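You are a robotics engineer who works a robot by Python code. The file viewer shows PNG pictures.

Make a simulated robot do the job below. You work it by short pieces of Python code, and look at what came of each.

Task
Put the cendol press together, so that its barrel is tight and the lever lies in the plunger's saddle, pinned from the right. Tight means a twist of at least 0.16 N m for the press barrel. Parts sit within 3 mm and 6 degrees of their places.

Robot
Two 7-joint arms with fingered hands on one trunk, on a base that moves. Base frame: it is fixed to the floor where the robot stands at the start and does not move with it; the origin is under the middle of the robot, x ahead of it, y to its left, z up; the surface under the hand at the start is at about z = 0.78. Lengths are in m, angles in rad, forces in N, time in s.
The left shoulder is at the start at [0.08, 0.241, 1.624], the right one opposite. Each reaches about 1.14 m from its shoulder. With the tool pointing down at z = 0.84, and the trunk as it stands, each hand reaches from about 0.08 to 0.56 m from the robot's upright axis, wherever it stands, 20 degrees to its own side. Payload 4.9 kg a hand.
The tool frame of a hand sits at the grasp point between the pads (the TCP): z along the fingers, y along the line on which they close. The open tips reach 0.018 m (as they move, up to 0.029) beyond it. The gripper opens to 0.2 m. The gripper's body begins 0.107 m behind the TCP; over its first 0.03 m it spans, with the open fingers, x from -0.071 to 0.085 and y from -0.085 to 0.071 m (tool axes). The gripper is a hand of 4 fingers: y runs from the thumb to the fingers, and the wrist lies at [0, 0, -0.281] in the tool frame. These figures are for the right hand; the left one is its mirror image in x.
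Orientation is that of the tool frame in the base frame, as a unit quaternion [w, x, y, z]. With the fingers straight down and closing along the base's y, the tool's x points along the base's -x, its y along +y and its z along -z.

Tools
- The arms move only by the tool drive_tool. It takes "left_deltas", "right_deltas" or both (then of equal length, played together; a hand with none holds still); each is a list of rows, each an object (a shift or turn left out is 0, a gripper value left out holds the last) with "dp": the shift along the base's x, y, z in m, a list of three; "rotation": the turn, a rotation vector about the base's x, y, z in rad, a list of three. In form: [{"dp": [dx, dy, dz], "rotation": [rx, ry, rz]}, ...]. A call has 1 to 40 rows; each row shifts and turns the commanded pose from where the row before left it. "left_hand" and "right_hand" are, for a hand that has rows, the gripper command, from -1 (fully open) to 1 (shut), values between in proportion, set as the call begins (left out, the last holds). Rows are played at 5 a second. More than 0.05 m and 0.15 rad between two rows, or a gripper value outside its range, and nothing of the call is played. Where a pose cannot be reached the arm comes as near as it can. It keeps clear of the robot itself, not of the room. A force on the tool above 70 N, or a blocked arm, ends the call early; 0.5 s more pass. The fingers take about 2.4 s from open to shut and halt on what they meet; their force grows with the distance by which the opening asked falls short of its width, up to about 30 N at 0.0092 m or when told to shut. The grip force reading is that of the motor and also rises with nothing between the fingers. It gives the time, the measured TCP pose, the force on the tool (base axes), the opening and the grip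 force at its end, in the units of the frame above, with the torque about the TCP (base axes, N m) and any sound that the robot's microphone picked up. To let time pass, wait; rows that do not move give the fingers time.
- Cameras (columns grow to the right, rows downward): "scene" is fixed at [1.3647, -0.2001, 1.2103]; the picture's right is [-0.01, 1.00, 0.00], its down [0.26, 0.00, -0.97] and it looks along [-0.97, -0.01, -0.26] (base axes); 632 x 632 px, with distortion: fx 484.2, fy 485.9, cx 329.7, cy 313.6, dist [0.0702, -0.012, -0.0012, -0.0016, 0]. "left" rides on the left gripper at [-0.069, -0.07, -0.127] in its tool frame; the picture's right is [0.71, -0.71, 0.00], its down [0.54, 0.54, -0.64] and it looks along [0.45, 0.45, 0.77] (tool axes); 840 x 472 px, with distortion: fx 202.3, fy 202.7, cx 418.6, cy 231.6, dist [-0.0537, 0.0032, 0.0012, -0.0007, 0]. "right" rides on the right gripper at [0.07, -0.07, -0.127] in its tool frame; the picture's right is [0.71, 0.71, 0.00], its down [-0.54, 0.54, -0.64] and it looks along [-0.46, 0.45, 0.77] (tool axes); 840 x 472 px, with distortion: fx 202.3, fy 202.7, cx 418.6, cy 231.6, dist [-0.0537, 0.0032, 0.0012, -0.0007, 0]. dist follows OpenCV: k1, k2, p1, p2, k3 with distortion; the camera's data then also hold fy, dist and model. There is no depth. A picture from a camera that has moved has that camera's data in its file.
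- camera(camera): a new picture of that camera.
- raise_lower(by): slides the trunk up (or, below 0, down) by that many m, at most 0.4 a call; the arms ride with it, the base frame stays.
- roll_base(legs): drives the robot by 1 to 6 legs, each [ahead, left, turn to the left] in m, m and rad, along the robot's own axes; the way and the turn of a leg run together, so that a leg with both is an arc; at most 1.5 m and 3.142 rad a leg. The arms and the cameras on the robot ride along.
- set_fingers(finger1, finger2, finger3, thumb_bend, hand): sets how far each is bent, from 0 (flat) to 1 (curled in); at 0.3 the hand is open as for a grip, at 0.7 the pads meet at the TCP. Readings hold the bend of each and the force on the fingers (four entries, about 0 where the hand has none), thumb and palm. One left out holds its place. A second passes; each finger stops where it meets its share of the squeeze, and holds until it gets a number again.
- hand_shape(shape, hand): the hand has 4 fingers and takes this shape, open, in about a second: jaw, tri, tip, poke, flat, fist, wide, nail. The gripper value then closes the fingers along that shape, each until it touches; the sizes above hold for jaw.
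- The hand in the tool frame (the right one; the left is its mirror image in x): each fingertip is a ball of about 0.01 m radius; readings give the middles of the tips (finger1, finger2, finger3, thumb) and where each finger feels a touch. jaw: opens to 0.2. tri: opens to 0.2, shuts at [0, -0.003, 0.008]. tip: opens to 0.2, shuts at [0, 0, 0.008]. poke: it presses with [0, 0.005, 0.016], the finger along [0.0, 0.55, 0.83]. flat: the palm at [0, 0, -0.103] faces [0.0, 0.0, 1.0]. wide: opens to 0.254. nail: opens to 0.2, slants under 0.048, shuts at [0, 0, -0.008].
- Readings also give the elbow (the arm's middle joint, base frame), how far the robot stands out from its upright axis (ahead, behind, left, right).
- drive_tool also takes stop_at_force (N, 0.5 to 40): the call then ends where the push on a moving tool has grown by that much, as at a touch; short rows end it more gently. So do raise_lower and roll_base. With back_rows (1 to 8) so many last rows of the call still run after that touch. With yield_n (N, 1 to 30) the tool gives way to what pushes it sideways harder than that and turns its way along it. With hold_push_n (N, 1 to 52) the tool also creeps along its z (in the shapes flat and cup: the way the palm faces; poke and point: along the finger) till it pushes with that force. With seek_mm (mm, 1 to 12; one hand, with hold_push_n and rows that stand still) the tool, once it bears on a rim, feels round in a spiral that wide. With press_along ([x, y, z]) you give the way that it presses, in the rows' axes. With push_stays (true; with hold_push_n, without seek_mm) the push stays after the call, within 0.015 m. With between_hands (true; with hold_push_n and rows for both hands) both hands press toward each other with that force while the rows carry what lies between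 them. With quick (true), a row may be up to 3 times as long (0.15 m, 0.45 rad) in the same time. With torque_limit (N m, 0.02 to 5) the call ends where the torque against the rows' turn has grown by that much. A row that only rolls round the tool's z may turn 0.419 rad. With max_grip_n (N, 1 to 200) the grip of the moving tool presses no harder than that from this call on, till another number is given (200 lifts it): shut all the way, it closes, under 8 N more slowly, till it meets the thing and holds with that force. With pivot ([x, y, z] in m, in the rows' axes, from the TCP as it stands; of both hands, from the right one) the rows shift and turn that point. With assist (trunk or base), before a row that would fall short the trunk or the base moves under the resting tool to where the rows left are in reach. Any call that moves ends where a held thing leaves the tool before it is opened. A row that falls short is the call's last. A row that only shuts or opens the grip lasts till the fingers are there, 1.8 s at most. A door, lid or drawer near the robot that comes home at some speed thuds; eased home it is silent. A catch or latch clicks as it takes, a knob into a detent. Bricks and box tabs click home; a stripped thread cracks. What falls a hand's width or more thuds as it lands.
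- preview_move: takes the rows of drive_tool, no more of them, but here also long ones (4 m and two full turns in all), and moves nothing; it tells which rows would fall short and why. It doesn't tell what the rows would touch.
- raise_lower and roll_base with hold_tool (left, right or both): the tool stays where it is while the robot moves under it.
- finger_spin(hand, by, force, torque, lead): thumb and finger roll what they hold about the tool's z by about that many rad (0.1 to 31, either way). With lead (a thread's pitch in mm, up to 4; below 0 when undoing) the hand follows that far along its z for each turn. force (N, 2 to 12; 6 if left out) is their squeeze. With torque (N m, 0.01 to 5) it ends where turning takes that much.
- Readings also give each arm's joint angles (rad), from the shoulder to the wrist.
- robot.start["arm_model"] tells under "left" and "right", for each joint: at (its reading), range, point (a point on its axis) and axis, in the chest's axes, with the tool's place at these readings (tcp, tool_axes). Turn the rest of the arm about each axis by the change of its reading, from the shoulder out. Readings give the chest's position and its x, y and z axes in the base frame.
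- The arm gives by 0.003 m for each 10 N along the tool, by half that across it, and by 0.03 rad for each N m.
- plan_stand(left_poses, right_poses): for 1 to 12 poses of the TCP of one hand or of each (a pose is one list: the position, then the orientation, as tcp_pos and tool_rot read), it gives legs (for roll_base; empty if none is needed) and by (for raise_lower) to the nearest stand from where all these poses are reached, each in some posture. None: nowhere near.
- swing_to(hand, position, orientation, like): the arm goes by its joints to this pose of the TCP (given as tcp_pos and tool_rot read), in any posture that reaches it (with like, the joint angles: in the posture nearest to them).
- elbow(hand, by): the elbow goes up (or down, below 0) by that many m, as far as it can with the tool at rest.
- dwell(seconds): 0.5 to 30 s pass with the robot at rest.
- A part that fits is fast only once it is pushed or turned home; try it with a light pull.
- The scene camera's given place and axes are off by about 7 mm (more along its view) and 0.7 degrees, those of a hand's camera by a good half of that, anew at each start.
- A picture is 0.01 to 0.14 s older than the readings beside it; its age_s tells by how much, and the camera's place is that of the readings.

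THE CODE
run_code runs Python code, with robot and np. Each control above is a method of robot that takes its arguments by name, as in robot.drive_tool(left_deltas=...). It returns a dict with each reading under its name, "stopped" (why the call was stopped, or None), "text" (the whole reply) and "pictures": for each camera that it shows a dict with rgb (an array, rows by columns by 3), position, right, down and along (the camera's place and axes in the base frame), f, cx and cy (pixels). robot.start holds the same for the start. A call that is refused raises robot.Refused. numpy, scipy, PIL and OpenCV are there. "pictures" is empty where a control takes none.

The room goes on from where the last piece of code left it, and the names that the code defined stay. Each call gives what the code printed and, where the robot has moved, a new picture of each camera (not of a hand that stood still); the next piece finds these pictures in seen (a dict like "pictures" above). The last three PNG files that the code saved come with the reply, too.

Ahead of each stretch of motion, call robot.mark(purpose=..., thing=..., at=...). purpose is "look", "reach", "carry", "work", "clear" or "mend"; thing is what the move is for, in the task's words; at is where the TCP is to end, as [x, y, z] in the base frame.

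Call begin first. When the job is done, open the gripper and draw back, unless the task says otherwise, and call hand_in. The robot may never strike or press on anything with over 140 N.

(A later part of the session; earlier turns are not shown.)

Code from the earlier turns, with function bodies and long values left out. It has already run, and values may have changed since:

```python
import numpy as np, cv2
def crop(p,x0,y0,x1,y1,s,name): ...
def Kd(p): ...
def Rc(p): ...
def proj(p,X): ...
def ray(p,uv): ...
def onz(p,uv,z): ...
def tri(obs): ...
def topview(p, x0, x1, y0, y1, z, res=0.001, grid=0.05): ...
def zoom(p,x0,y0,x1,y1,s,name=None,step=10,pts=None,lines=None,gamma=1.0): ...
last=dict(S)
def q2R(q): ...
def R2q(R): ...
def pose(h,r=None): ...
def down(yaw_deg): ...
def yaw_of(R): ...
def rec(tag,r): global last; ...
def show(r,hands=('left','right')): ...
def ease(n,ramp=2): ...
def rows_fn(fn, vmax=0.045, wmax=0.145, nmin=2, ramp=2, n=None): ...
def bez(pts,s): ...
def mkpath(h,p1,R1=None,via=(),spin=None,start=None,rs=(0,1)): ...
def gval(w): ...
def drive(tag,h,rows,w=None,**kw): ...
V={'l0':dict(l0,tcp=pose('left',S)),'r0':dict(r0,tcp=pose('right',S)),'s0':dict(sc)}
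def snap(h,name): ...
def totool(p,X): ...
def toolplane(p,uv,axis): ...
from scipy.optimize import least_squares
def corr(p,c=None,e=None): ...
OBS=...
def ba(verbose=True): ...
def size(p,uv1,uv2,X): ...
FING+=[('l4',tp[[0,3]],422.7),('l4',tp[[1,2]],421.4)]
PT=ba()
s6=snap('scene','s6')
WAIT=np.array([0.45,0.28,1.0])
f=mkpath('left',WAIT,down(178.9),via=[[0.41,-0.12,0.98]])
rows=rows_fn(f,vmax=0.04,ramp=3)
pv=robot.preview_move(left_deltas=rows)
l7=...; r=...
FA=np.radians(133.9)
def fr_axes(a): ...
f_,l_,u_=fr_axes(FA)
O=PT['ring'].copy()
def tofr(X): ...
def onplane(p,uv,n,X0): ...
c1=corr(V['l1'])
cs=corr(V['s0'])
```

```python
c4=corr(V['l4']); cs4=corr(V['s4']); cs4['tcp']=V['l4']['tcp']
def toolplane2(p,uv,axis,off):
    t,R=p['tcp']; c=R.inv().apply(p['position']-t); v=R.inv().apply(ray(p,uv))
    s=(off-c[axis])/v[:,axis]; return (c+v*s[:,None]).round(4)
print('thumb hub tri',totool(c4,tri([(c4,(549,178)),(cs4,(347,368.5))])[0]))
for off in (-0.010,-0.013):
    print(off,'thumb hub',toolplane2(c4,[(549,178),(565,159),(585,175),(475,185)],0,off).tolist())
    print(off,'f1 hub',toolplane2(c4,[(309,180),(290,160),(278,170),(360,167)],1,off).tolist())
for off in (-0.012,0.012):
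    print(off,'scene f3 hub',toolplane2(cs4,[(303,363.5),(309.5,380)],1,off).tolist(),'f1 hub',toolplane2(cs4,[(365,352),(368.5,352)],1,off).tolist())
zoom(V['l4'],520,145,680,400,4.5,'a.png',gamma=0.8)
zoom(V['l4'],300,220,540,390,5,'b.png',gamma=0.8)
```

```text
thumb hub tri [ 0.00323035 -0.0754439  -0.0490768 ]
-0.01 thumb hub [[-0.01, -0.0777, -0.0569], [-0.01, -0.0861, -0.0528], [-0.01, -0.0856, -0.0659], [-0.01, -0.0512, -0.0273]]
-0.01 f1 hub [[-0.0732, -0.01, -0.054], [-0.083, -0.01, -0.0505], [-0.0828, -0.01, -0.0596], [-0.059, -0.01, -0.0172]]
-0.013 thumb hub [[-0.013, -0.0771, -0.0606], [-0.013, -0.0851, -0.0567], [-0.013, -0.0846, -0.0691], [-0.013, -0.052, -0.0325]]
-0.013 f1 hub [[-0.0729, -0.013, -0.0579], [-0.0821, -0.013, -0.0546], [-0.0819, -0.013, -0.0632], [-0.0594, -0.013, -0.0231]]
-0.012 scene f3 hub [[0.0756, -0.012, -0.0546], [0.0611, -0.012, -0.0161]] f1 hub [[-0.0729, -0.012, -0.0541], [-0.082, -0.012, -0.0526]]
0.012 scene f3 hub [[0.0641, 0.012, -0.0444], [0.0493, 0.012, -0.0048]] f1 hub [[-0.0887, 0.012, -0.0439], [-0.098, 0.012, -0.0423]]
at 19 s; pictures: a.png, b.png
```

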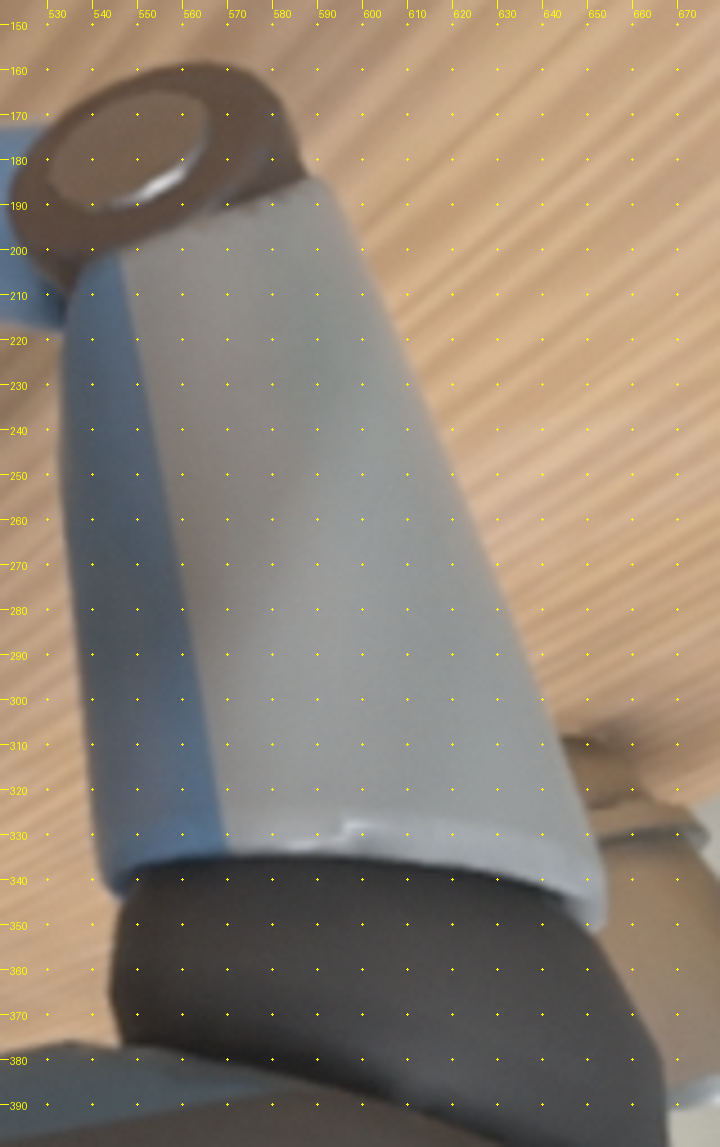

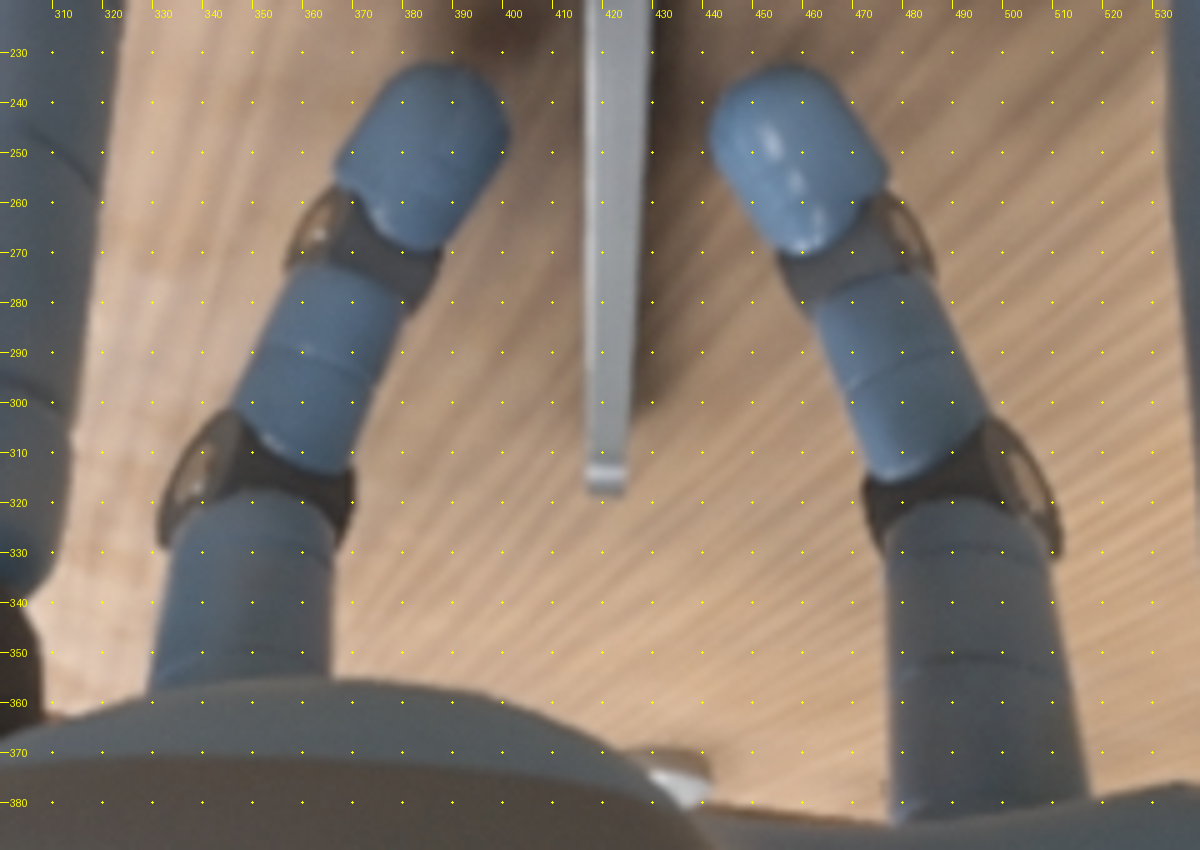

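```python
V['l7']=l7
PARK=[0.42,0.33,1.0]
robot.mark(purpose='clear',thing='lever',at=PARK)
f=mkpath('left',PARK,via=[[0.41,-0.05,0.98]])
rows=rows_fn(f,vmax=0.048,ramp=3)
pv=robot.preview_move(left_deltas=rows); print(len(rows),pv['text'])
if 'every row is in reach' in pv['text']:
    r=drive('L8','left',rows,w=0.08); show(r)
    l8=snap('left','l8')
```

```text
18 every row is in reach
left fingertips at the last pose, as now bent (base frame): [[0.412, 0.339, 0.992], [0.409, 0.322, 0.993], [0.427, 0.32, 0.992], [0.43, 0.338, 0.993]]
t 23.2 stopped: None
left p [0.4188 0.3295 1.0017] yaw 128.2 z [ 0.002 -0.005 -1.   ] F [0.3, 0.1, 0.4] M [-0.02, -0.02, 0.03] w 0.0797 gf 0.0
   q [0.267, -0.215, 0.002, 2.138, 0.01, -1.922, -2.742] elbow [0.0247, 0.2298, 1.1804] ff [0.1, 0.1, 0.0, 0.0, 0.0, 0.0]
   tips [[-0.0502, 0.0004, 0.0076], [0.0003, 0.0506, 0.0083], [0.0501, -0.0005, 0.0072], [-0.0001, -0.05, 0.0085]]
right p [ 0.472  -0.5923  1.0501] yaw 0.0 z [-0.002  0.    -1.   ] F [0.6, -0.5, 0.4] M [-0.02, 0.01, -0.02] w 0.2 gf 0.0
   q [0.709, 0.208, 0.028, 1.798, -0.005, -2.007, -2.309] elbow [0.1779, -0.3277, 1.194] ff [0.1, 0.0, 0.1, 0.1, 0.1, 0.1]
   tips [[0.1094, 0.0, 0.0078], [0.0, 0.1088, 0.0083], [-0.1094, -0.0005, 0.0075], [0.0003, -0.1103, 0.0082]]
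left joints allow a turn about the tool's z of: [0.349, -6.283]
at 23 s; pictures: scene, left
```

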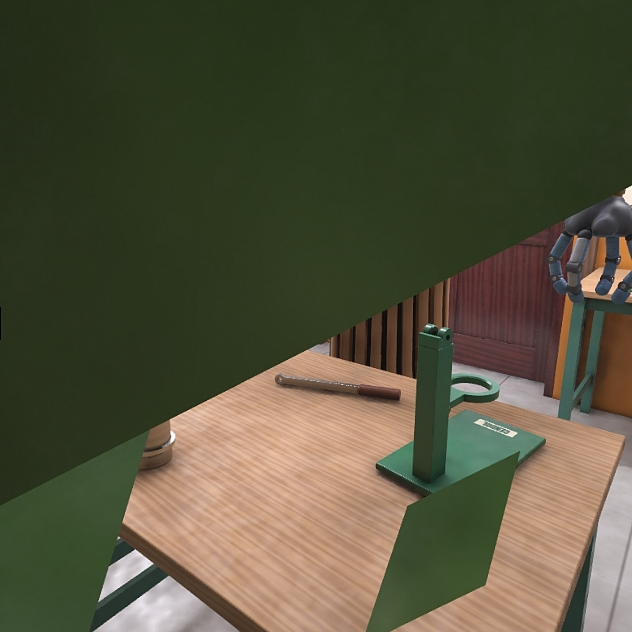

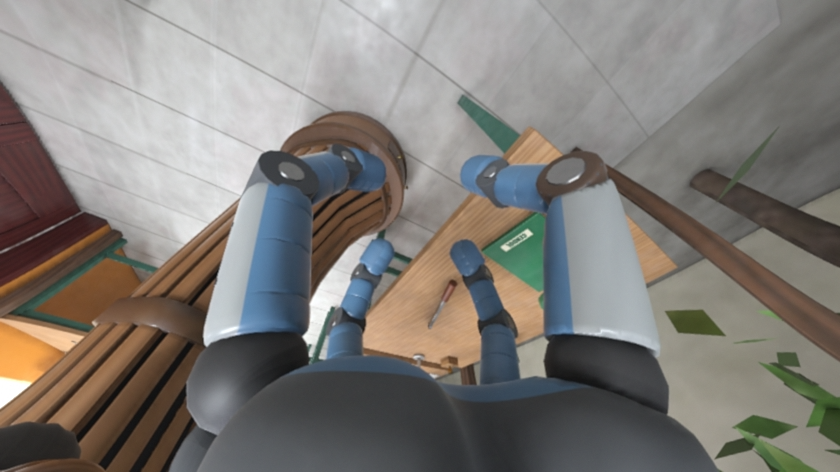

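```python
B=np.array([0.679,-0.4775])
robot.mark(purpose='reach',thing='press barrel',at=[0.679,-0.4775,0.868])
f=mkpath('right',[B[0],B[1],0.935],down(25),via=[[0.66,-0.49,1.03]])
rows=rows_fn(f,vmax=0.04,ramp=2)
pv=robot.preview_move(right_deltas=rows+[{'dp':[0,0,-0.035]}]*2); print(len(rows),pv['text'])
if 'every row is in reach' in pv['text']:
    r=drive('R1','right',rows,w=0.10); show(r,('right',))
    r1_=snap('right','r1')
    zoom(r1_,330,100,510,290,6,'a.png',gamma=0.8)
```

```text
12 every row is in reach
right fingertips at the last pose, as now bent (base frame): [[0.58, -0.523, 0.858], [0.632, -0.378, 0.858], [0.777, -0.431, 0.858], [0.725, -0.576, 0.858]]
t 26.5 stopped: None
right p [ 0.6768 -0.4775  0.9359] yaw 24.7 z [-0.     0.002 -1.   ] F [0.1, 0.4, -0.4] M [0.03, -0.01, -0.05] w 0.0995 gf 0.1
   q [0.473, 0.435, -0.147, 1.197, 0.066, -1.625, -2.339] elbow [0.2854, -0.3367, 1.2368] ff [0.0, 0.0, 0.0, 0.1, 0.0, 0.0]
   tips [[0.0602, -0.0002, 0.0081], [0.0002, 0.0603, 0.0079], [-0.0605, 0.0004, 0.0079], [0.0001, -0.0604, 0.0084]]
right joints allow a turn about the tool's z of: [5.934, -0.698]
at 27 s; pictures: scene, right, a.png
```

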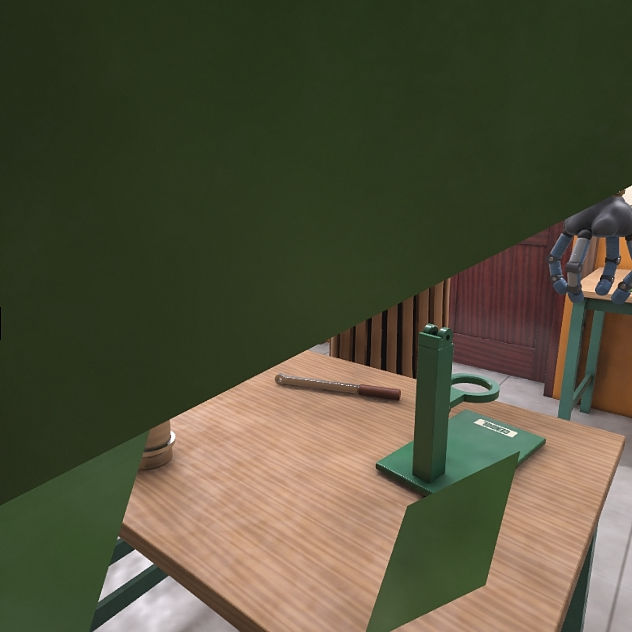

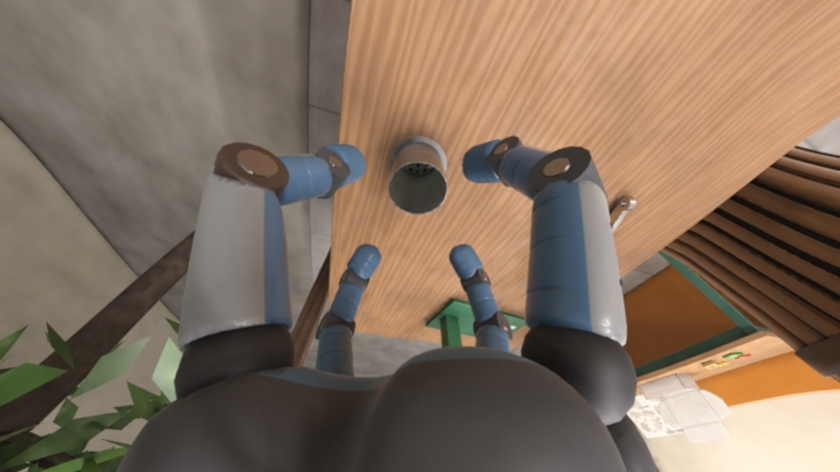

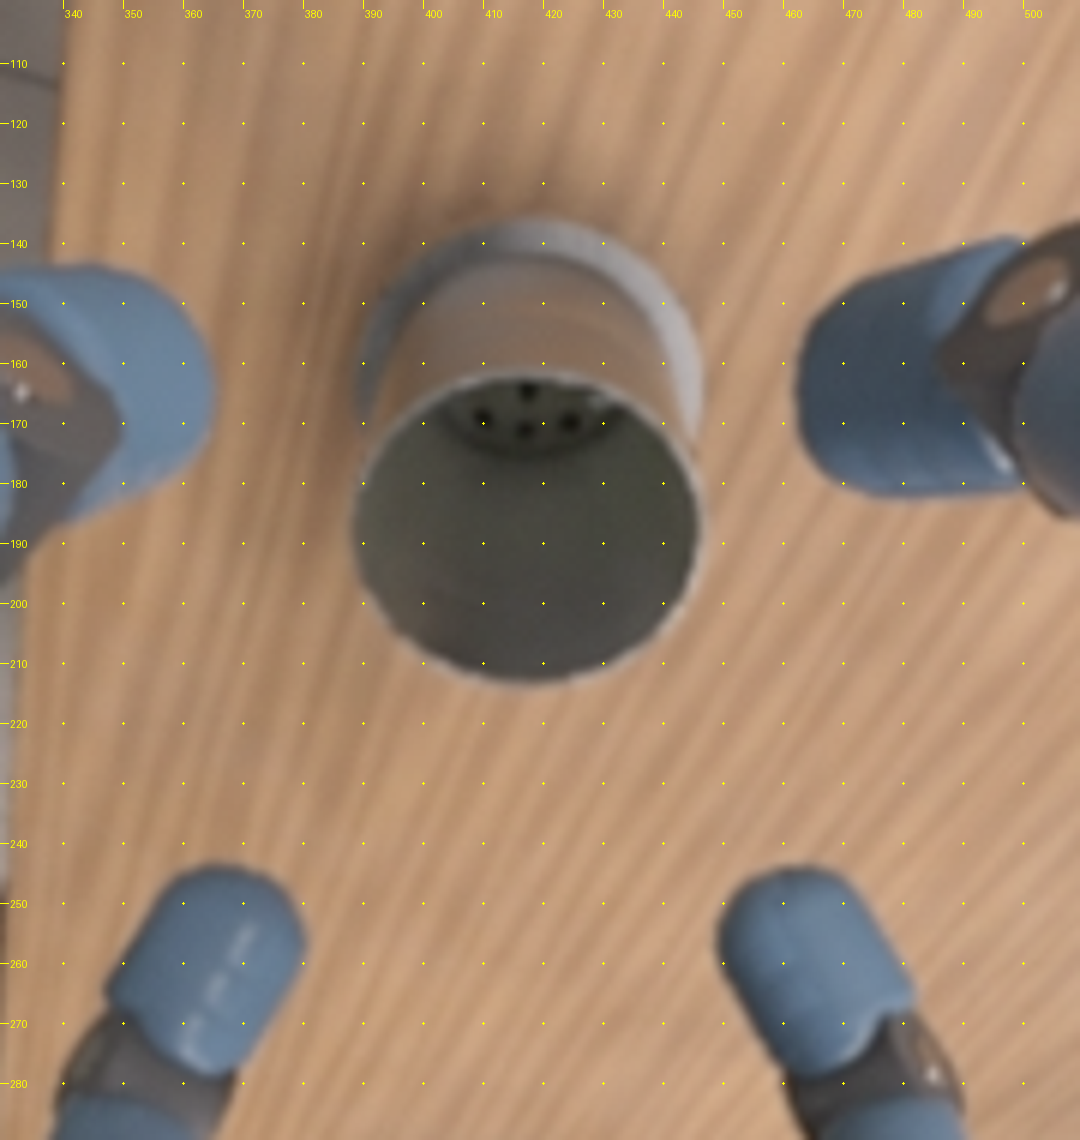

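```python
zoom(r1_,420,290,530,350,10,'a.png',gamma=0.8)
zoom(r1_,600,185,650,235,12,'b.png',gamma=0.8)
s8=snap('scene','s8')
t,R=pose('left'); tipsL=t+R.apply(np.array(last['left_fingertips']))
zoom(s8,540,215,632,315,10,'c.png',gamma=0.8,pts=proj(corr(s8),tipsL))
print(proj(corr(s8),tipsL))
```

```text
[[601.51031734 292.03809344]
 [564.24028631 291.35052536]
 [577.97402907 298.55402788]
 [617.62930264 300.35943285]]
at 27 s; pictures: a.png, b.png, c.png
```

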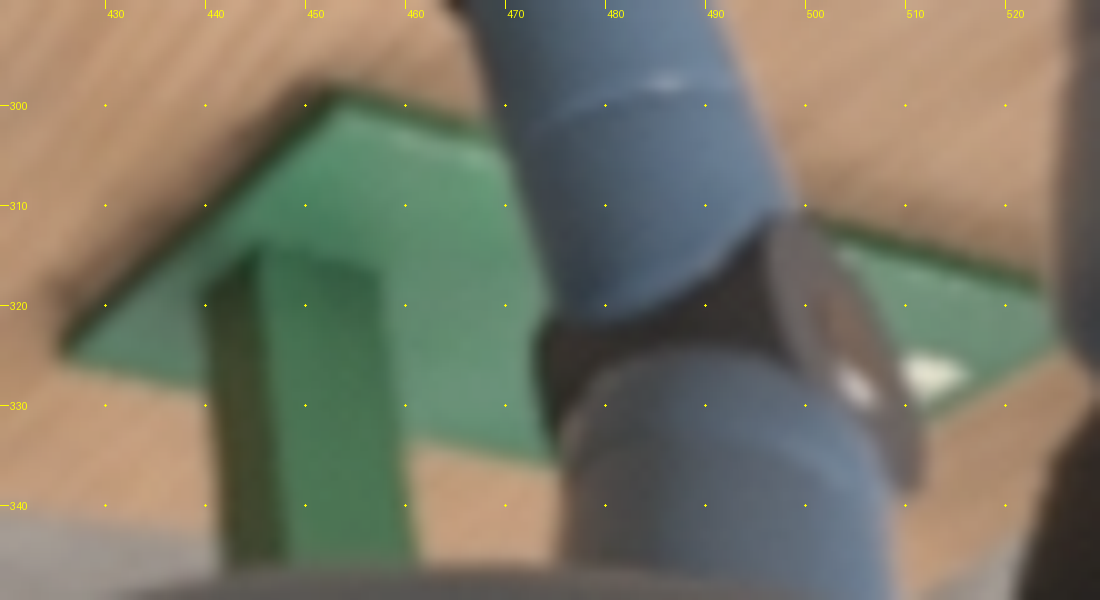

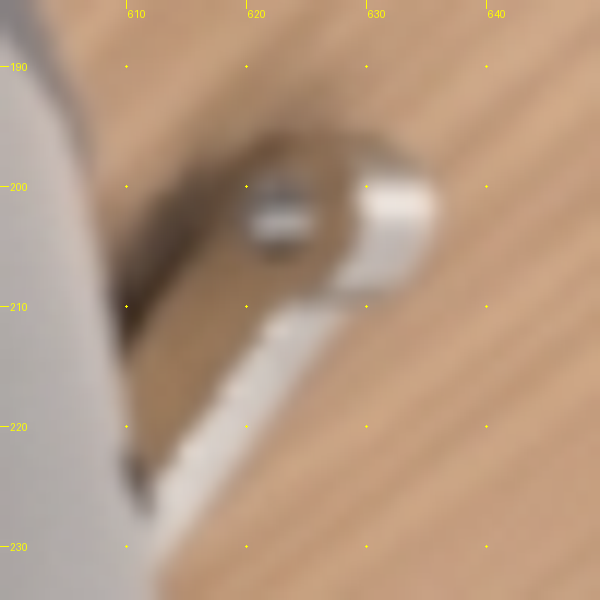

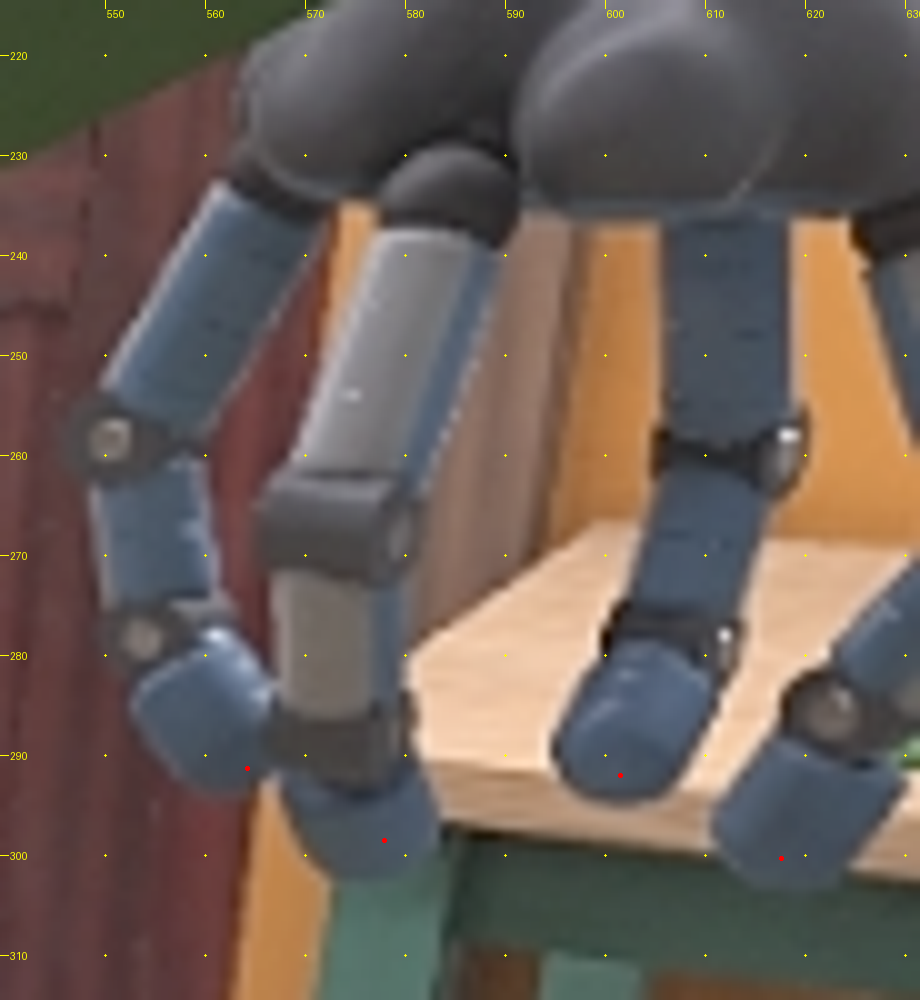

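```python
def circ(c,r,n=72,a=np.array([1.,0,0]),b=np.array([0,1.,0])):
    th=np.linspace(0,2*np.pi,n+1); return np.array(c)+r*(np.outer(np.cos(th),a)+np.outer(np.sin(th),b))
def ext(p,c,r):
    uv=proj(p,circ(c,r,360)); return np.array([uv[:,0].min(),uv[:,0].max(),uv[:,1].min(),uv[:,1].max()])
OBS['plateBR']['r1']=(453.5,300.5); OBS['plateBR']['l7']=(686.5,118)
OBS['lFR']['r1']=(516.5,327)
OBS['plateBL']={'r1':(425.5,325.3),'l0':(279,56.5)}
OBS['barreltop']['r1']=(417.4,185.6)
OBS['disc']['l7']=(400.3,336.5)
OBS['pintop']={'r0':(374,69.5),'l7':(453.3,361.8)}
OBS['blockN']={'r0':(401.5,91),'l7':(450.8,345.5)}
OBS['blockW']={'r0':(395,40),'l7':(437.8,352.3)}
tp=np.array(last['right_fingertips'])
FING+=[('r1',tp[[0,3]],413.8),('r1',tp[[1,2]],414.7)]
PT=ba()
E={'r1':(388.2,446.7,161.3,213.5),'r0':(374.3,402,248.3,267.3),'l1':(154.3,194.5,125.8,163.7)}
s=least_squares(lambda x:np.concatenate([ext(corr(V[k]),x[:3],x[3])-E[k] for k in E]),[0.679,-0.477,0.875,0.03],x_scale=0.001)
print(s.x.round(4),s.fun.round(1)); BT=s.x
s2=least_squares(lambda x:np.r_[ext(corr(V['r1']),[BT[0],BT[1],x[0]],x[1])[:3]-(388.3,446.8,135.5),ext(corr(V['r0']),[BT[0],BT[1],x[0]],x[1])[:3]-(376,406.5,227.5)],[0.81,0.037],x_scale=0.001)
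print('flange top',s2.x.round(4),s2.fun.round(1))
cs=corr(V['s0'])
zoom(V['s0'],120,405,190,480,12,'a.png',gamma=0.8,lines=[proj(cs,circ([BT[0],BT[1],z],r)) for z,r in((s2.x[0],s2.x[1]),(0.786,0.031))])
```

```text
left [-2.2  1.7  2.9] [-0.3  -0.36 -0.26]
right [4.4 1.  0.2] [ 0.06  0.05 -0.1 ]
scene [ 0.8  0.8 -5.1] [-0.26  0.99 -0.13]
plateFR [0.5324 0.0675 0.8006] {'s0': [0.1, 0.1], 'l0': [0.3, 0.3], 'l1': [-0.3, 0.1]}
plateBR [ 0.7128 -0.1212  0.7987] {'s0': [-0.5, -0.1], 'l0': [-0.5, 0.0], 'l1': [-0.1, -0.1], 'r1': [0.1, 0.3], 'l7': [-0.2, -0.2]}
plateFL [0.6389 0.169  0.801 ] {'s0': [0.2, -0.2], 'l0': [-0.0, -0.3], 'l1': [-0.0, -0.2]}
lFR [0.5718 0.0812 0.8017] {'s0': [0.5, -0.2], 'l0': [0.7, -0.1], 'l1': [-0.2, 0.2], 'r1': [0.0, -0.1]}
lBR [0.5873 0.0648 0.8021] {'s0': [-0.0, 0.1], 'l0': [0.2, 0.0], 'l1': [0.1, 0.3]}
lFL [0.6229 0.1296 0.8024] {'s0': [0.2, -0.1], 'l0': [0.0, 0.1], 'l1': [-0.4, -0.3]}
lBL [0.6393 0.1137 0.8029] {'s0': [0.0, -0.0], 'l1': [-0.0, -0.0]}
backtopR [ 0.7463 -0.0728  1.0171] {'s0': [-0.3, 0.2], 'l0': [0.1, -0.1], 'l1': [0.5, 0.6]}
backtopL [ 0.7694 -0.0512  1.0166] {'s0': [0.1, -0.1], 'l0': [0.1, -0.1]}
ring [0.6743 0.0239 0.9117] {'s0': [0.7, 0.0], 'l0': [0.7, 0.2], 'l1': [-1.0, 0.4]}
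tableFL [0.6033 0.3214 0.7864] {'s0': [-0.2, 0.2], 'l0': [-0.3, -0.0], 'l1': [0.3, 0.1]}
disc [ 0.2986 -0.6361  0.7983] {'r0': [-0.3, -0.1], 'l0': [-0.2, 0.3], 'l2': [0.0, 0.6], 'l7': [0.4, 0.4]}
barreltop [ 0.6752 -0.4764  0.8765] {'r0': [-0.4, -0.9], 'l1': [-0.1, -0.9], 'r1': [-0.3, 0.9]}
hend [ 0.4412 -0.0733  0.7977] {'s0': [-1.1, -0.3], 'l0': [-0.1, -0.9], 'l1': [0.2, -0.0], 'l2': [-0.2, -0.3]}
eye [ 0.3633 -0.3252  0.7959] {'s0': [0.5, -0.2], 'l2': [-0.3, 0.2], 'r0': [-0.8, -0.2]}
hstart [ 0.4177 -0.1516  0.8085] {'l2': [0.3, -0.3], 'l3': [0.1, 0.1], 'l4': [-0.3, 0.2], 'l1': [0.3, 0.1], 's0': [-0.2, 0.3]}
hendtop [ 0.4405 -0.0758  0.8266] {'l2': [-0.5, -0.2], 'l3': [0.2, 0.1], 'l4': [-0.0, -0.0]}
eyefar [ 0.3645 -0.3257  0.8113] {'l2': [0.3, 0.0], 'l3': [-0.1, -0.1], 'l4': [-0.1, 0.1]}
plateBL [ 0.8191 -0.0193  0.7978] {'r1': [0.2, -0.1], 'l0': [-0.1, -0.0]}
pintop [ 0.4409 -0.6983  0.8489] {'r0': [0.1, -0.0], 'l7': [0.2, 0.0]}
blockN [ 0.4369 -0.6564  0.8199] {'r0': [-0.0, 0.0], 'l7': [-0.0, 0.0]}
blockW [ 0.3992 -0.7021  0.8209] {'r0': [0.1, -0.1], 'l7': [0.3, -0.0]}
[ 0.6757 -0.4742  0.8788  0.0297] [ 0.  -0.1  0.   0.2  0.1 -0.1 -0.  -0.3 -0.2  0.1 -0.  -0. ]
flange top [0.8182 0.0366] [ 0.1  0.1  0.2 -0.3 -0.1 -0.2]
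at 27 s; pictures: a.png
```

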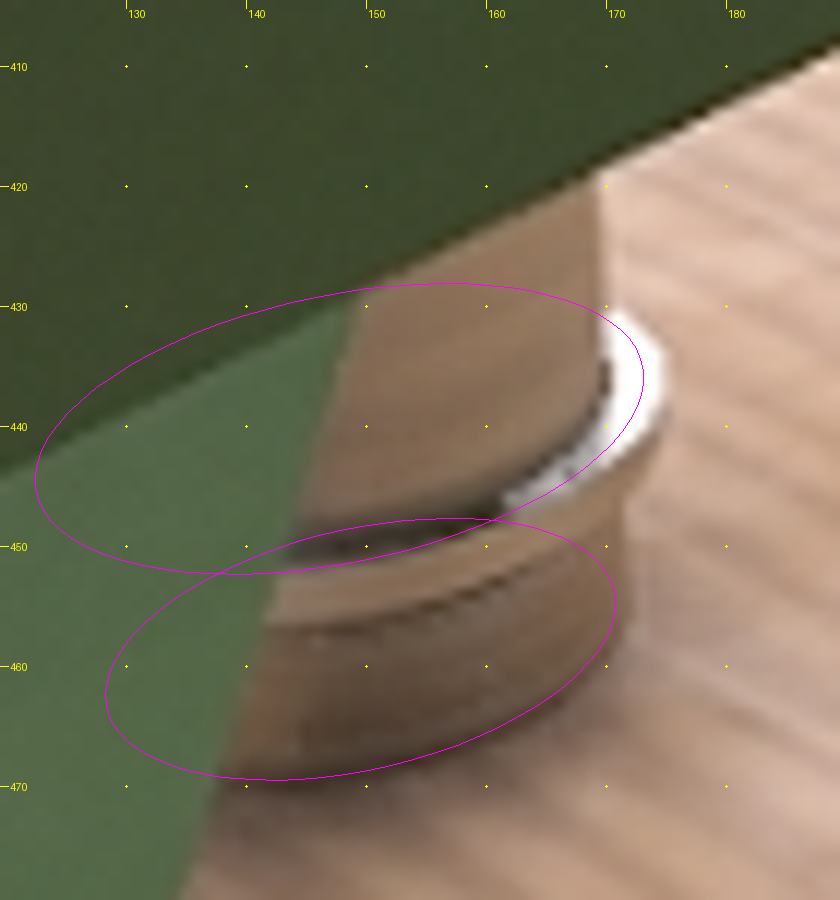

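```python
robot.mark(purpose='reach',thing='press barrel',at=[0.6757,-0.4742,0.8725])
f=mkpath('right',[0.6757,-0.4742,0.8725],down(25),via=[[0.6757,-0.4742,0.91]])
r=drive('R2','right',rows_fn(f,vmax=0.018),w=0.085); show(r,('right',))
r2_=snap('right','r2')
r=drive('R3','right',[{}]*4,w=0.0,max_grip_n=13); show(r,('right',)); print(r.get('right_touch'),r.get('right_mean force'))
r3_=snap('right','r3')
c=corr(r3_)
zoom(r3_,330,130,510,300,6,'a.png',gamma=0.8,lines=[proj(c,circ(BT[:3],BT[3]))])
```

```text
t 28.1 stopped: None
right p [ 0.6773 -0.4736  0.8713] yaw 25.4 z [-0.001 -0.004 -1.   ] F [0.1, 0.7, 0.3] M [0.01, -0.01, -0.01] w 0.0847 gf 0.0
   q [0.461, 0.45, -0.155, 1.019, 0.065, -1.464, -2.342] elbow [0.2909, -0.3392, 1.2408] ff [0.0, 0.0, 0.1, 0.0, 0.0, 0.0]
   tips [[0.0523, 0.0003, 0.0085], [0.0003, 0.0514, 0.0077], [-0.052, -0.0004, 0.0078], [-0.0002, -0.0517, 0.0075]]
right joints allow a turn about the tool's z of: [5.76, -0.698]
t 30.5 stopped: None
right p [ 0.677  -0.4736  0.871 ] yaw 25.4 z [-0.001 -0.004 -1.   ] F [-1.0, 0.4, 0.1] M [-0.02, -0.01, 0.01] w 0.0537 gf 13.3
   q [0.463, 0.45, -0.155, 1.019, 0.065, -1.463, -2.34] elbow [0.2909, -0.3392, 1.2408] ff [10.6, 11.8, 11.2, 0.0, 12.0, 0.0]
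   tips [[0.0355, -0.0002, 0.0087], [0.0004, 0.0372, 0.0079], [-0.0369, 0.0003, 0.0078], [0.0004, -0.0353, 0.0084]]
right joints allow a turn about the tool's z of: [5.76, -0.698]
[[0.0295, -0.0005, 0.0081], [0.001, 0.031, 0.0078], [-0.03, 0.001, 0.0087], [-0.0013, -0.0288, 0.008]] [0.14, -0.06, 0.09]
at 31 s; pictures: scene, right, a.png
```

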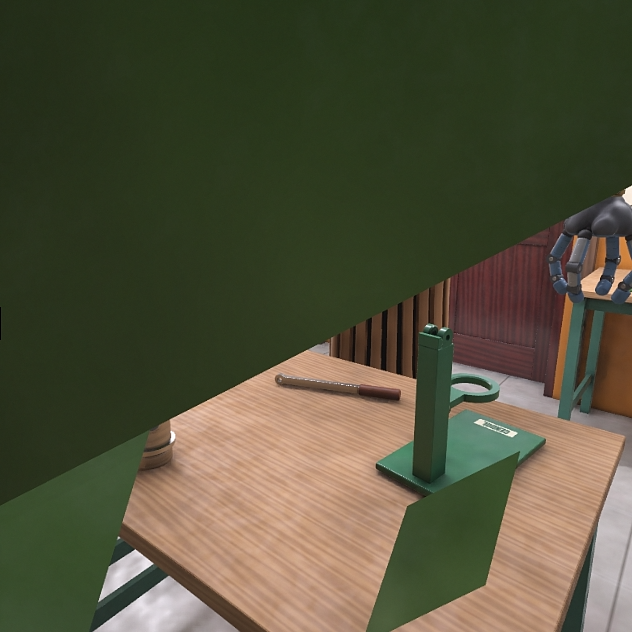

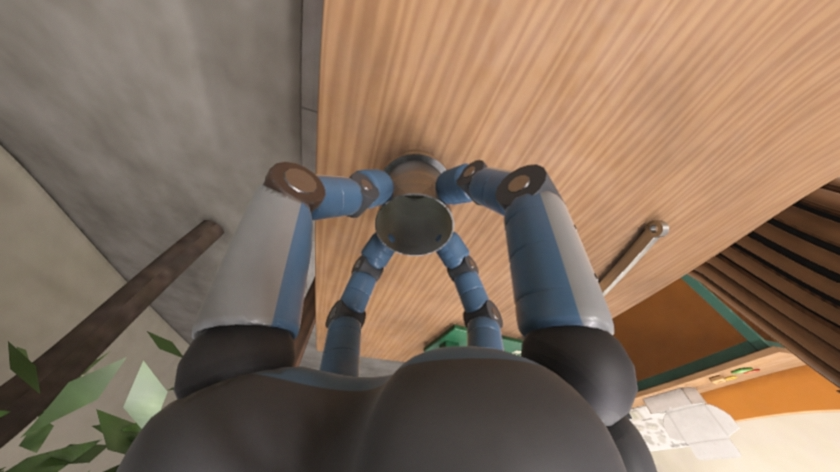

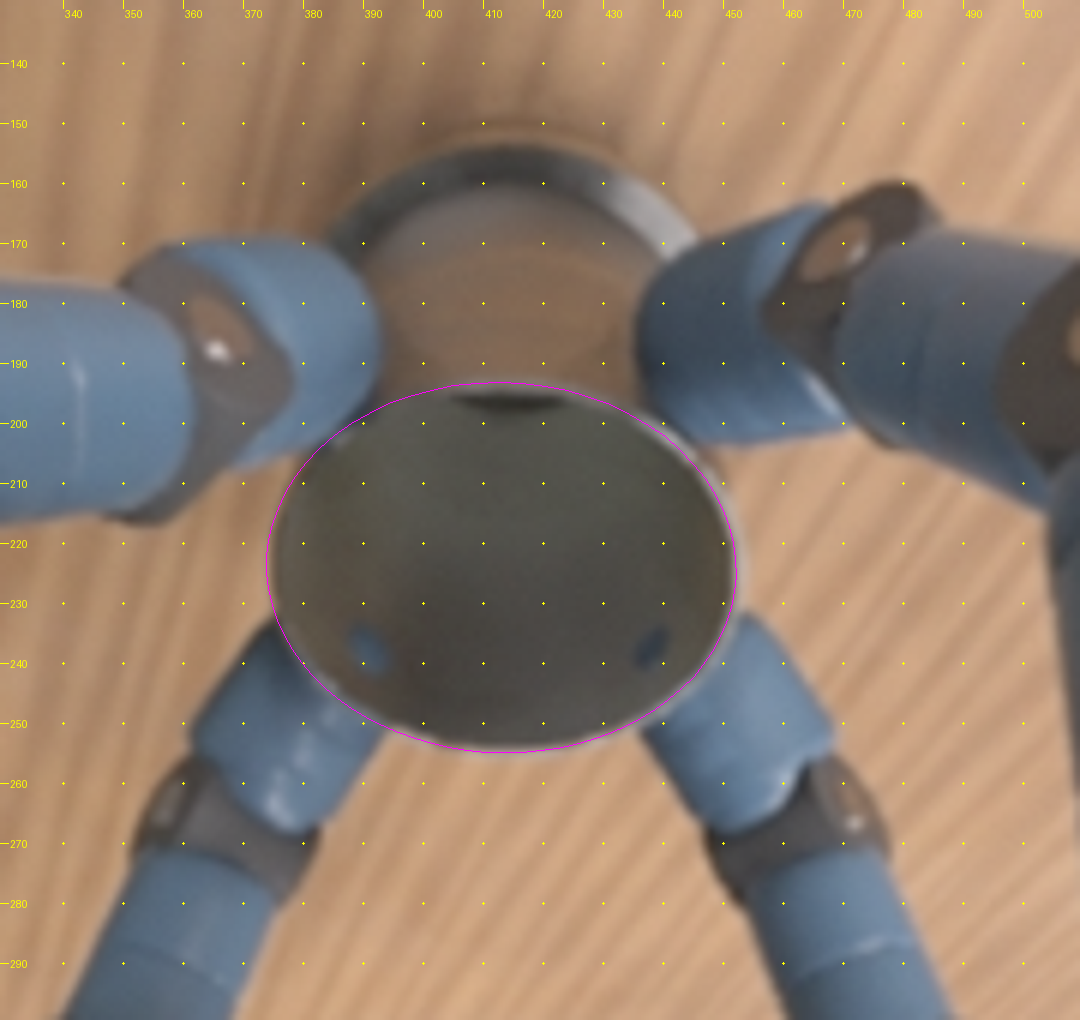

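```python
def rimfit(p,c0,r0,rng=3.0,mode='ridge',angs=None,fixr=None,fixz=None,it=3,verbose=True,sign=1):
    """fit a horizontal circle to ridge/edge in picture p (corrected)"""
    from scipy.ndimage import map_coordinates, gaussian_filter
    gim=gaussian_filter(p['rgb'].astype(float),(0.6,0.6,0))
    x=np.r_[c0,r0].astype(float)
    th=np.radians(np.arange(0,360,4)) if angs is None else np.radians(angs)
    dirs=np.c_[np.cos(th),np.sin(th),0*th]
    for k in range(it):
        uv=proj(p,x[:3]+x[3]*dirs); uo=proj(p,x[:3]+(x[3]+1e-4)*dirs)
        tg=proj(p,x[:3]+x[3]*np.c_[np.cos(th+.01),np.sin(th+.01),0*th])-uv
        n=np.c_[tg[:,1],-tg[:,0]]; n/=np.linalg.norm(n,axis=1)[:,None]; n*=np.sign(((uo-uv)*n).sum(1))[:,None]
        ts=np.arange(-rng,rng+.01,0.1)
        pts=uv[:,None]+ts[None,:,None]*n[:,None]
        I=np.stack([map_coordinates(gim[...,ch],[pts[...,1],pts[...,0]],order=3,mode='nearest') for ch in range(3)],-1)
        sc_=np.linalg.norm(np.gradient(I,axis=1),axis=2) if mode=='edge' else (sign*np.gradient(I.sum(2),axis=1) if mode=='step' else I.sum(2))
        j=sc_.argmax(1); tgt=uv+ts[j][:,None]*n
        ok=(j>0)&(j<len(ts)-1)
        def res(y):
            rr=((proj(p,y[:3]+y[3]*dirs)-tgt)*n).sum(1)[ok]
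            return np.r_[rr,(y[3]-fixr)*1e5 if fixr else 0,(y[2]-fixz)*1e5 if fixz else 0]
        s=least_squares(res,x,loss='soft_l1',f_scale=0.3,x_scale=0.001); x=s.x
    if verbose: print('circle',x.round(4),'n',ok.sum(),'med res',np.median(abs(s.fun)).round(2))
    return x
c=corr(r3_)
xb=rimfit(c,BT[:3],0.0288,mode='step',fixr=0.0285); BIN=totool(c,xb[:3]); print('rim in tool',BIN.round(4))
RING=np.array([0.6743,0.0239,0.9117])
robot.mark(purpose='carry',thing='press barrel',at=[0.6743,0.0239,0.975])
p0,_=pose('right')
f=mkpath('right',p0+[0,0.006,0.05],via=[p0+[0,0,0.03]])
r=drive('R4','right',rows_fn(f,vmax=0.014)+[{}]*2); show(r,('right',)); print(r.get('right_touch'),r.get('right_mean force'))
r4_=snap('right','r4'); c=corr(r4_); t,R=c['tcp']
xb=rimfit(c,t+R.apply(BIN),0.0285,mode='step',fixr=0.0285); print('rim in tool',totool(c,xb[:3]).round(4))
```

```text
circle [ 0.6749 -0.4759  0.8813  0.0285] n 89 med res 0.4
rim in tool [ 0.0029 -0.0012 -0.0102]
t 32.2 stopped: None
right p [ 0.6769 -0.4676  0.9208] yaw 25.4 z [-0.001 -0.004 -1.   ] F [-0.4, -0.7, -2.0] M [-0.01, -0.01, 0.02] w 0.0537 gf 13.1
   q [0.463, 0.426, -0.159, 1.176, 0.061, -1.595, -2.33] elbow [0.2803, -0.3338, 1.2335] ff [10.2, 11.8, 12.3, 0.0, 12.6, 0.1]
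   tips [[0.0364, -0.0003, 0.0072], [0.0004, 0.0372, 0.0079], [-0.0375, -0.0002, 0.0082], [0.0004, -0.0353, 0.0084]]
right joints allow a turn about the tool's z of: [5.934, -0.698]
[[0.0293, -0.0009, 0.0065], [0.0007, 0.0308, 0.0075], [-0.0312, -0.0001, 0.0075], [-0.0009, -0.029, 0.0079]] [0.44, -0.13, -1.66]
circle [ 0.6762 -0.4689  0.9292  0.0285] n 88 med res 0.31
rim in tool [ 0.0012 -0.0009 -0.0084]
at 32 s; pictures: scene, right
```

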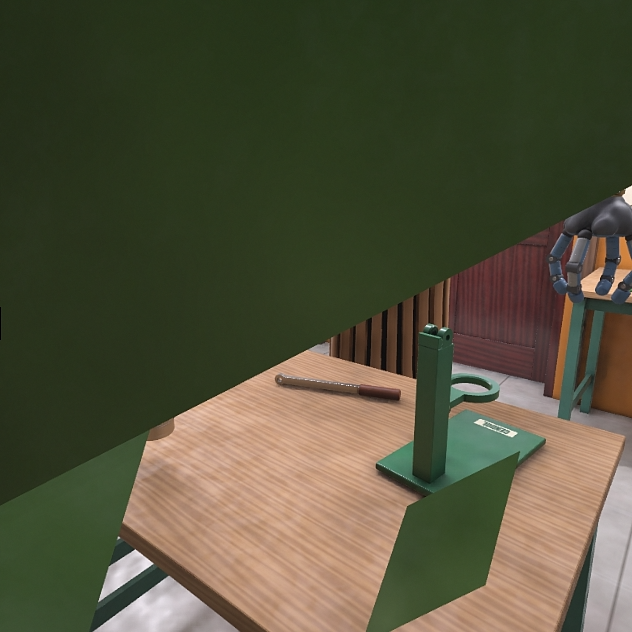

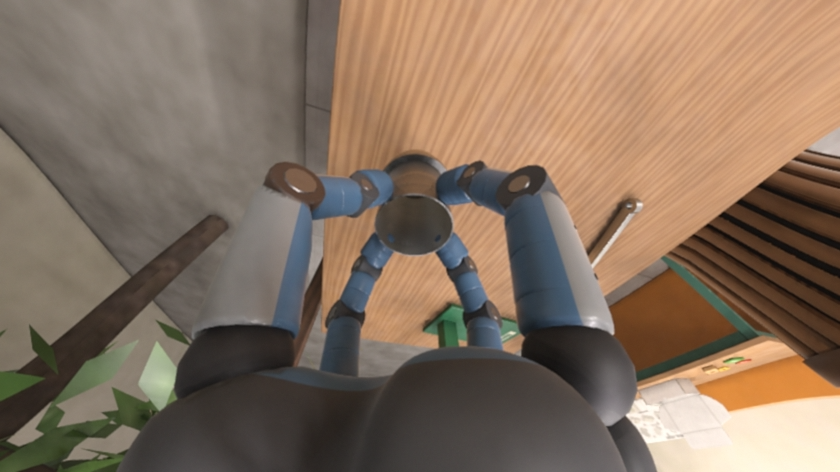

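```python
a=V['r3']['rgb'][185:262,368:460].astype(np.float32).mean(2); b=V['r4']['rgb'][185:262,368:460].astype(np.float32).mean(2)
print('rim shift px',cv2.phaseCorrelate(a,b,cv2.createHanningWindow(a.shape[::-1],cv2.CV_32F)))
f=mkpath('right',[0.612,0.005,1.03],down(95),via=[[0.67,-0.42,1.03],[0.55,-0.15,1.05]])
rows=rows_fn(f,vmax=0.038,ramp=4)
f2=mkpath('right',[0.6743,0.0239,1.015],down(97),start=f(1))
pv=robot.preview_move(right_deltas=rows+rows_fn(f2)); print(len(rows),pv['text'])
print('min dist to post',min(np.linalg.norm(f(s)[0][:2]-[0.7437,-0.048]) for s in np.linspace(0,1,50)))
if 'every row is in reach' in pv['text']:
    r=drive('R5','right',rows); show(r,('right',)); print(r.get('right_touch'))
    r5_=snap('right','r5'); s9=snap('scene','s9'); c=corr(r5_)
    zoom(r5_,280,20,460,200,6,'a.png',gamma=0.8,lines=[proj(c,circ(RING,0.031)),proj(c,circ(RING,0.043))])
```

```text
rim shift px ((-0.4563581909708816, 0.19255335116697836), 0.9116895899176598)
20 every row is in reach
right fingertips at the last pose, as now bent (base frame): [[0.679, -0.012, 1.009], [0.637, 0.019, 1.009], [0.67, 0.062, 1.009], [0.709, 0.028, 1.008]]
min dist to post 0.14196439694514962
t 37.2 stopped: None
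right p [0.6116 0.0044 1.0305] yaw 94.8 z [-0.006  0.003 -1.   ] F [-0.4, 0.1, -1.7] M [-0.01, 0.01, 0.01] w 0.0537 gf 13.4
   q [0.005, 0.365, -0.574, 1.593, 0.209, -1.897, -2.618] elbow [0.2711, -0.219, 1.2173] ff [10.1, 11.2, 12.0, 0.0, 12.5, 0.1]
   tips [[0.0364, -0.0003, 0.0072], [-0.0007, 0.0372, 0.009], [-0.0375, -0.0002, 0.0082], [0.0004, -0.0353, 0.0084]]
right joints allow a turn about the tool's z of: [5.934, -1.047]
[[0.0292, -0.0008, 0.0065], [0.0001, 0.0301, 0.0084], [-0.0307, -0.0005, 0.0075], [-0.0009, -0.0296, 0.0085]]
at 37 s; pictures: scene, right, a.png
```

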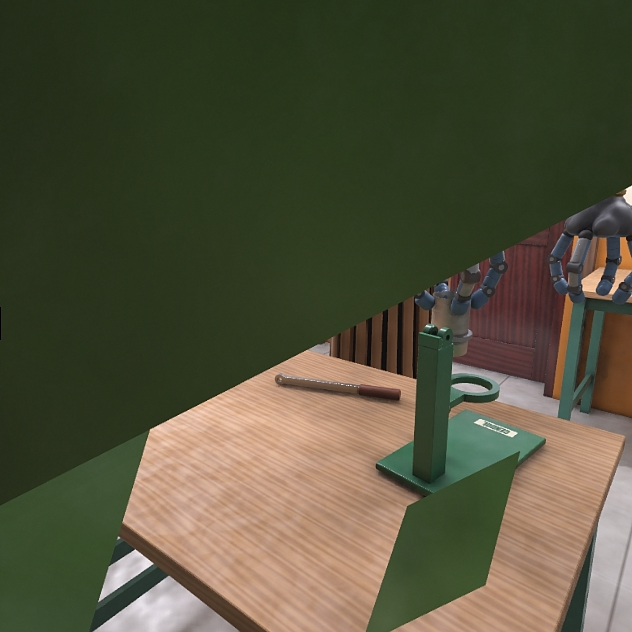

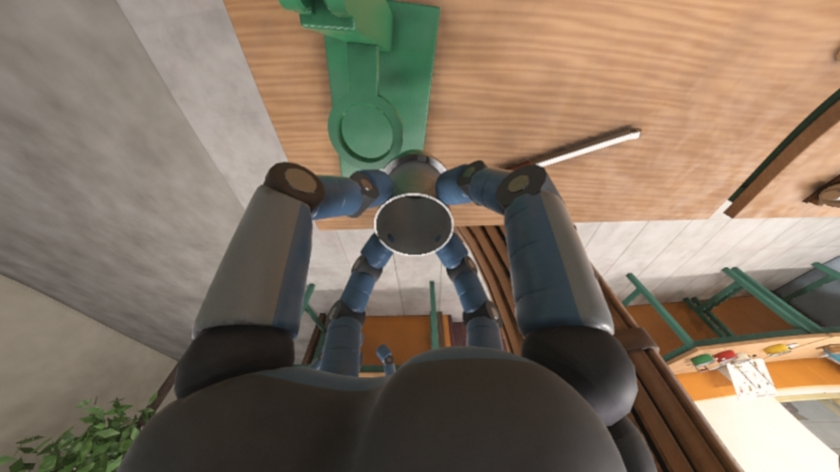

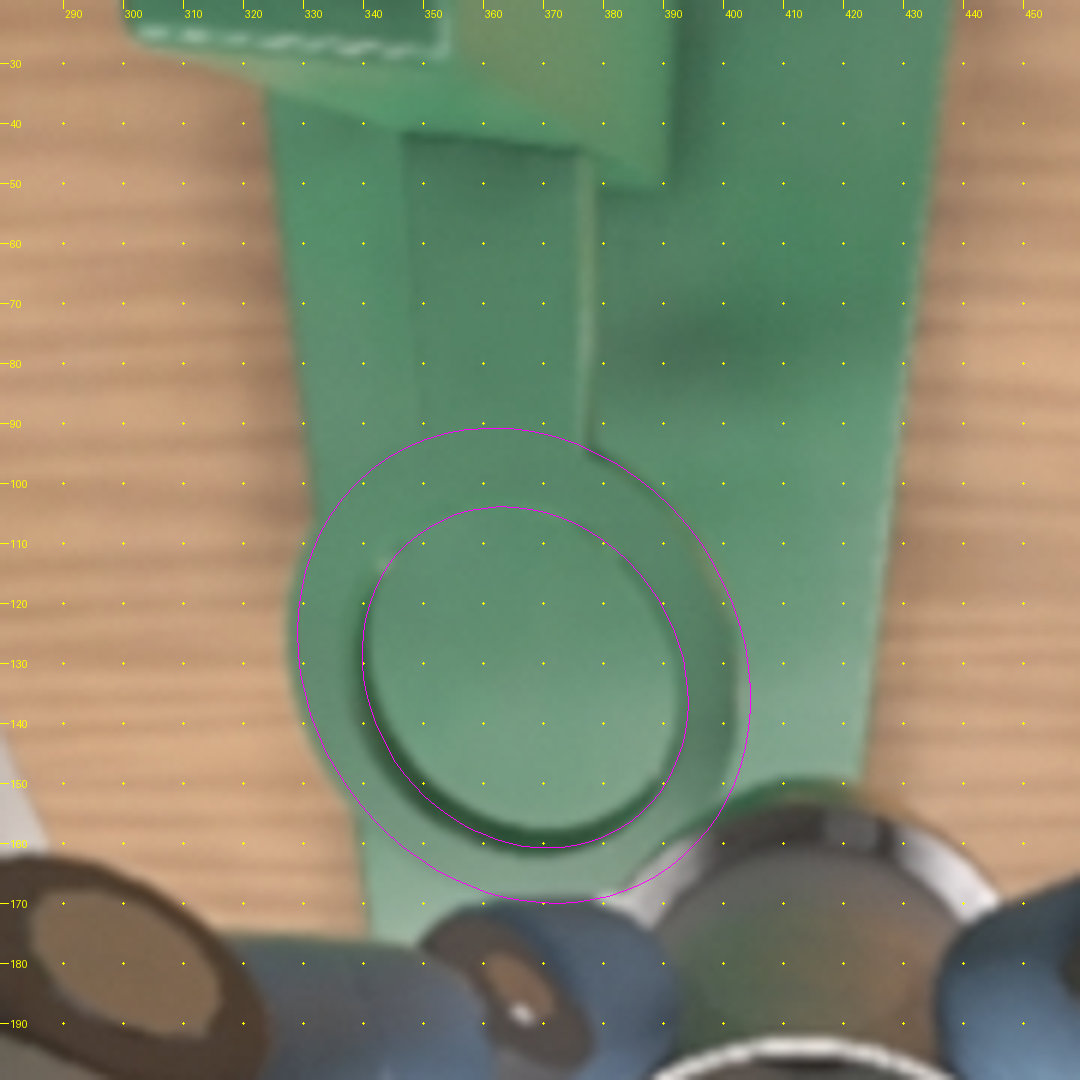

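```python
zoom(r5_,270,0,450,70,7,'a.png',gamma=0.8)
t,R=pose('right'); cs=corr(s9)
bc=lambda z:t+R.apply([0,0,z])
zoom(s9,405,245,520,405,7,'b.png',gamma=0.8,lines=[proj(cs,circ(bc(-0.008),0.0297)),proj(cs,circ(bc(0.0528),0.0366)),proj(cs,circ(bc(0.085),0.030)),proj(cs,circ(RING,0.031)),proj(cs,circ(RING,0.043))])
c=corr(r5_)
xb=rimfit(c,bc(-0.008),0.029,mode='ridge',fixr=0.029); print('rim in tool',totool(c,xb[:3]).round(4))
# ring: picked edge points (inner top, outer top)
inn=[(337.5,130),(339.5,145),(346,153.3),(355,159.3),(370,162.2),(380,160),(388,153.5),(393.5,138)]
out=[(327.2,125),(330,108.5),(329.5,141),(335,151.5),(377,95),(394,110),(401.5,134)]
A=onz(c,inn,RING[2]);Bq=onz(c,out,RING[2])
s=least_squares(lambda x:np.r_[np.linalg.norm(A[:,:2]-x[:2],axis=1)-x[2],np.linalg.norm(Bq[:,:2]-x[:2],axis=1)-x[3]],[0.674,0.024,0.031,0.043],x_scale=0.001); print(s.x.round(4),(s.fun*1000).round(1))
```

```text
circle [0.6137 0.0029 1.0418 0.029 ] n 90 med res 0.19
rim in tool [ 0.0017 -0.0019 -0.0114]
[0.6757 0.0264 0.0327 0.0432] [-1.7  1.1  0.8  0.2 -0.6 -0.1  0.1  0.2 -0.7  0.4  0.   0.2  0.6  0.4
 -0.9]
at 37 s; pictures: a.png, b.png
```

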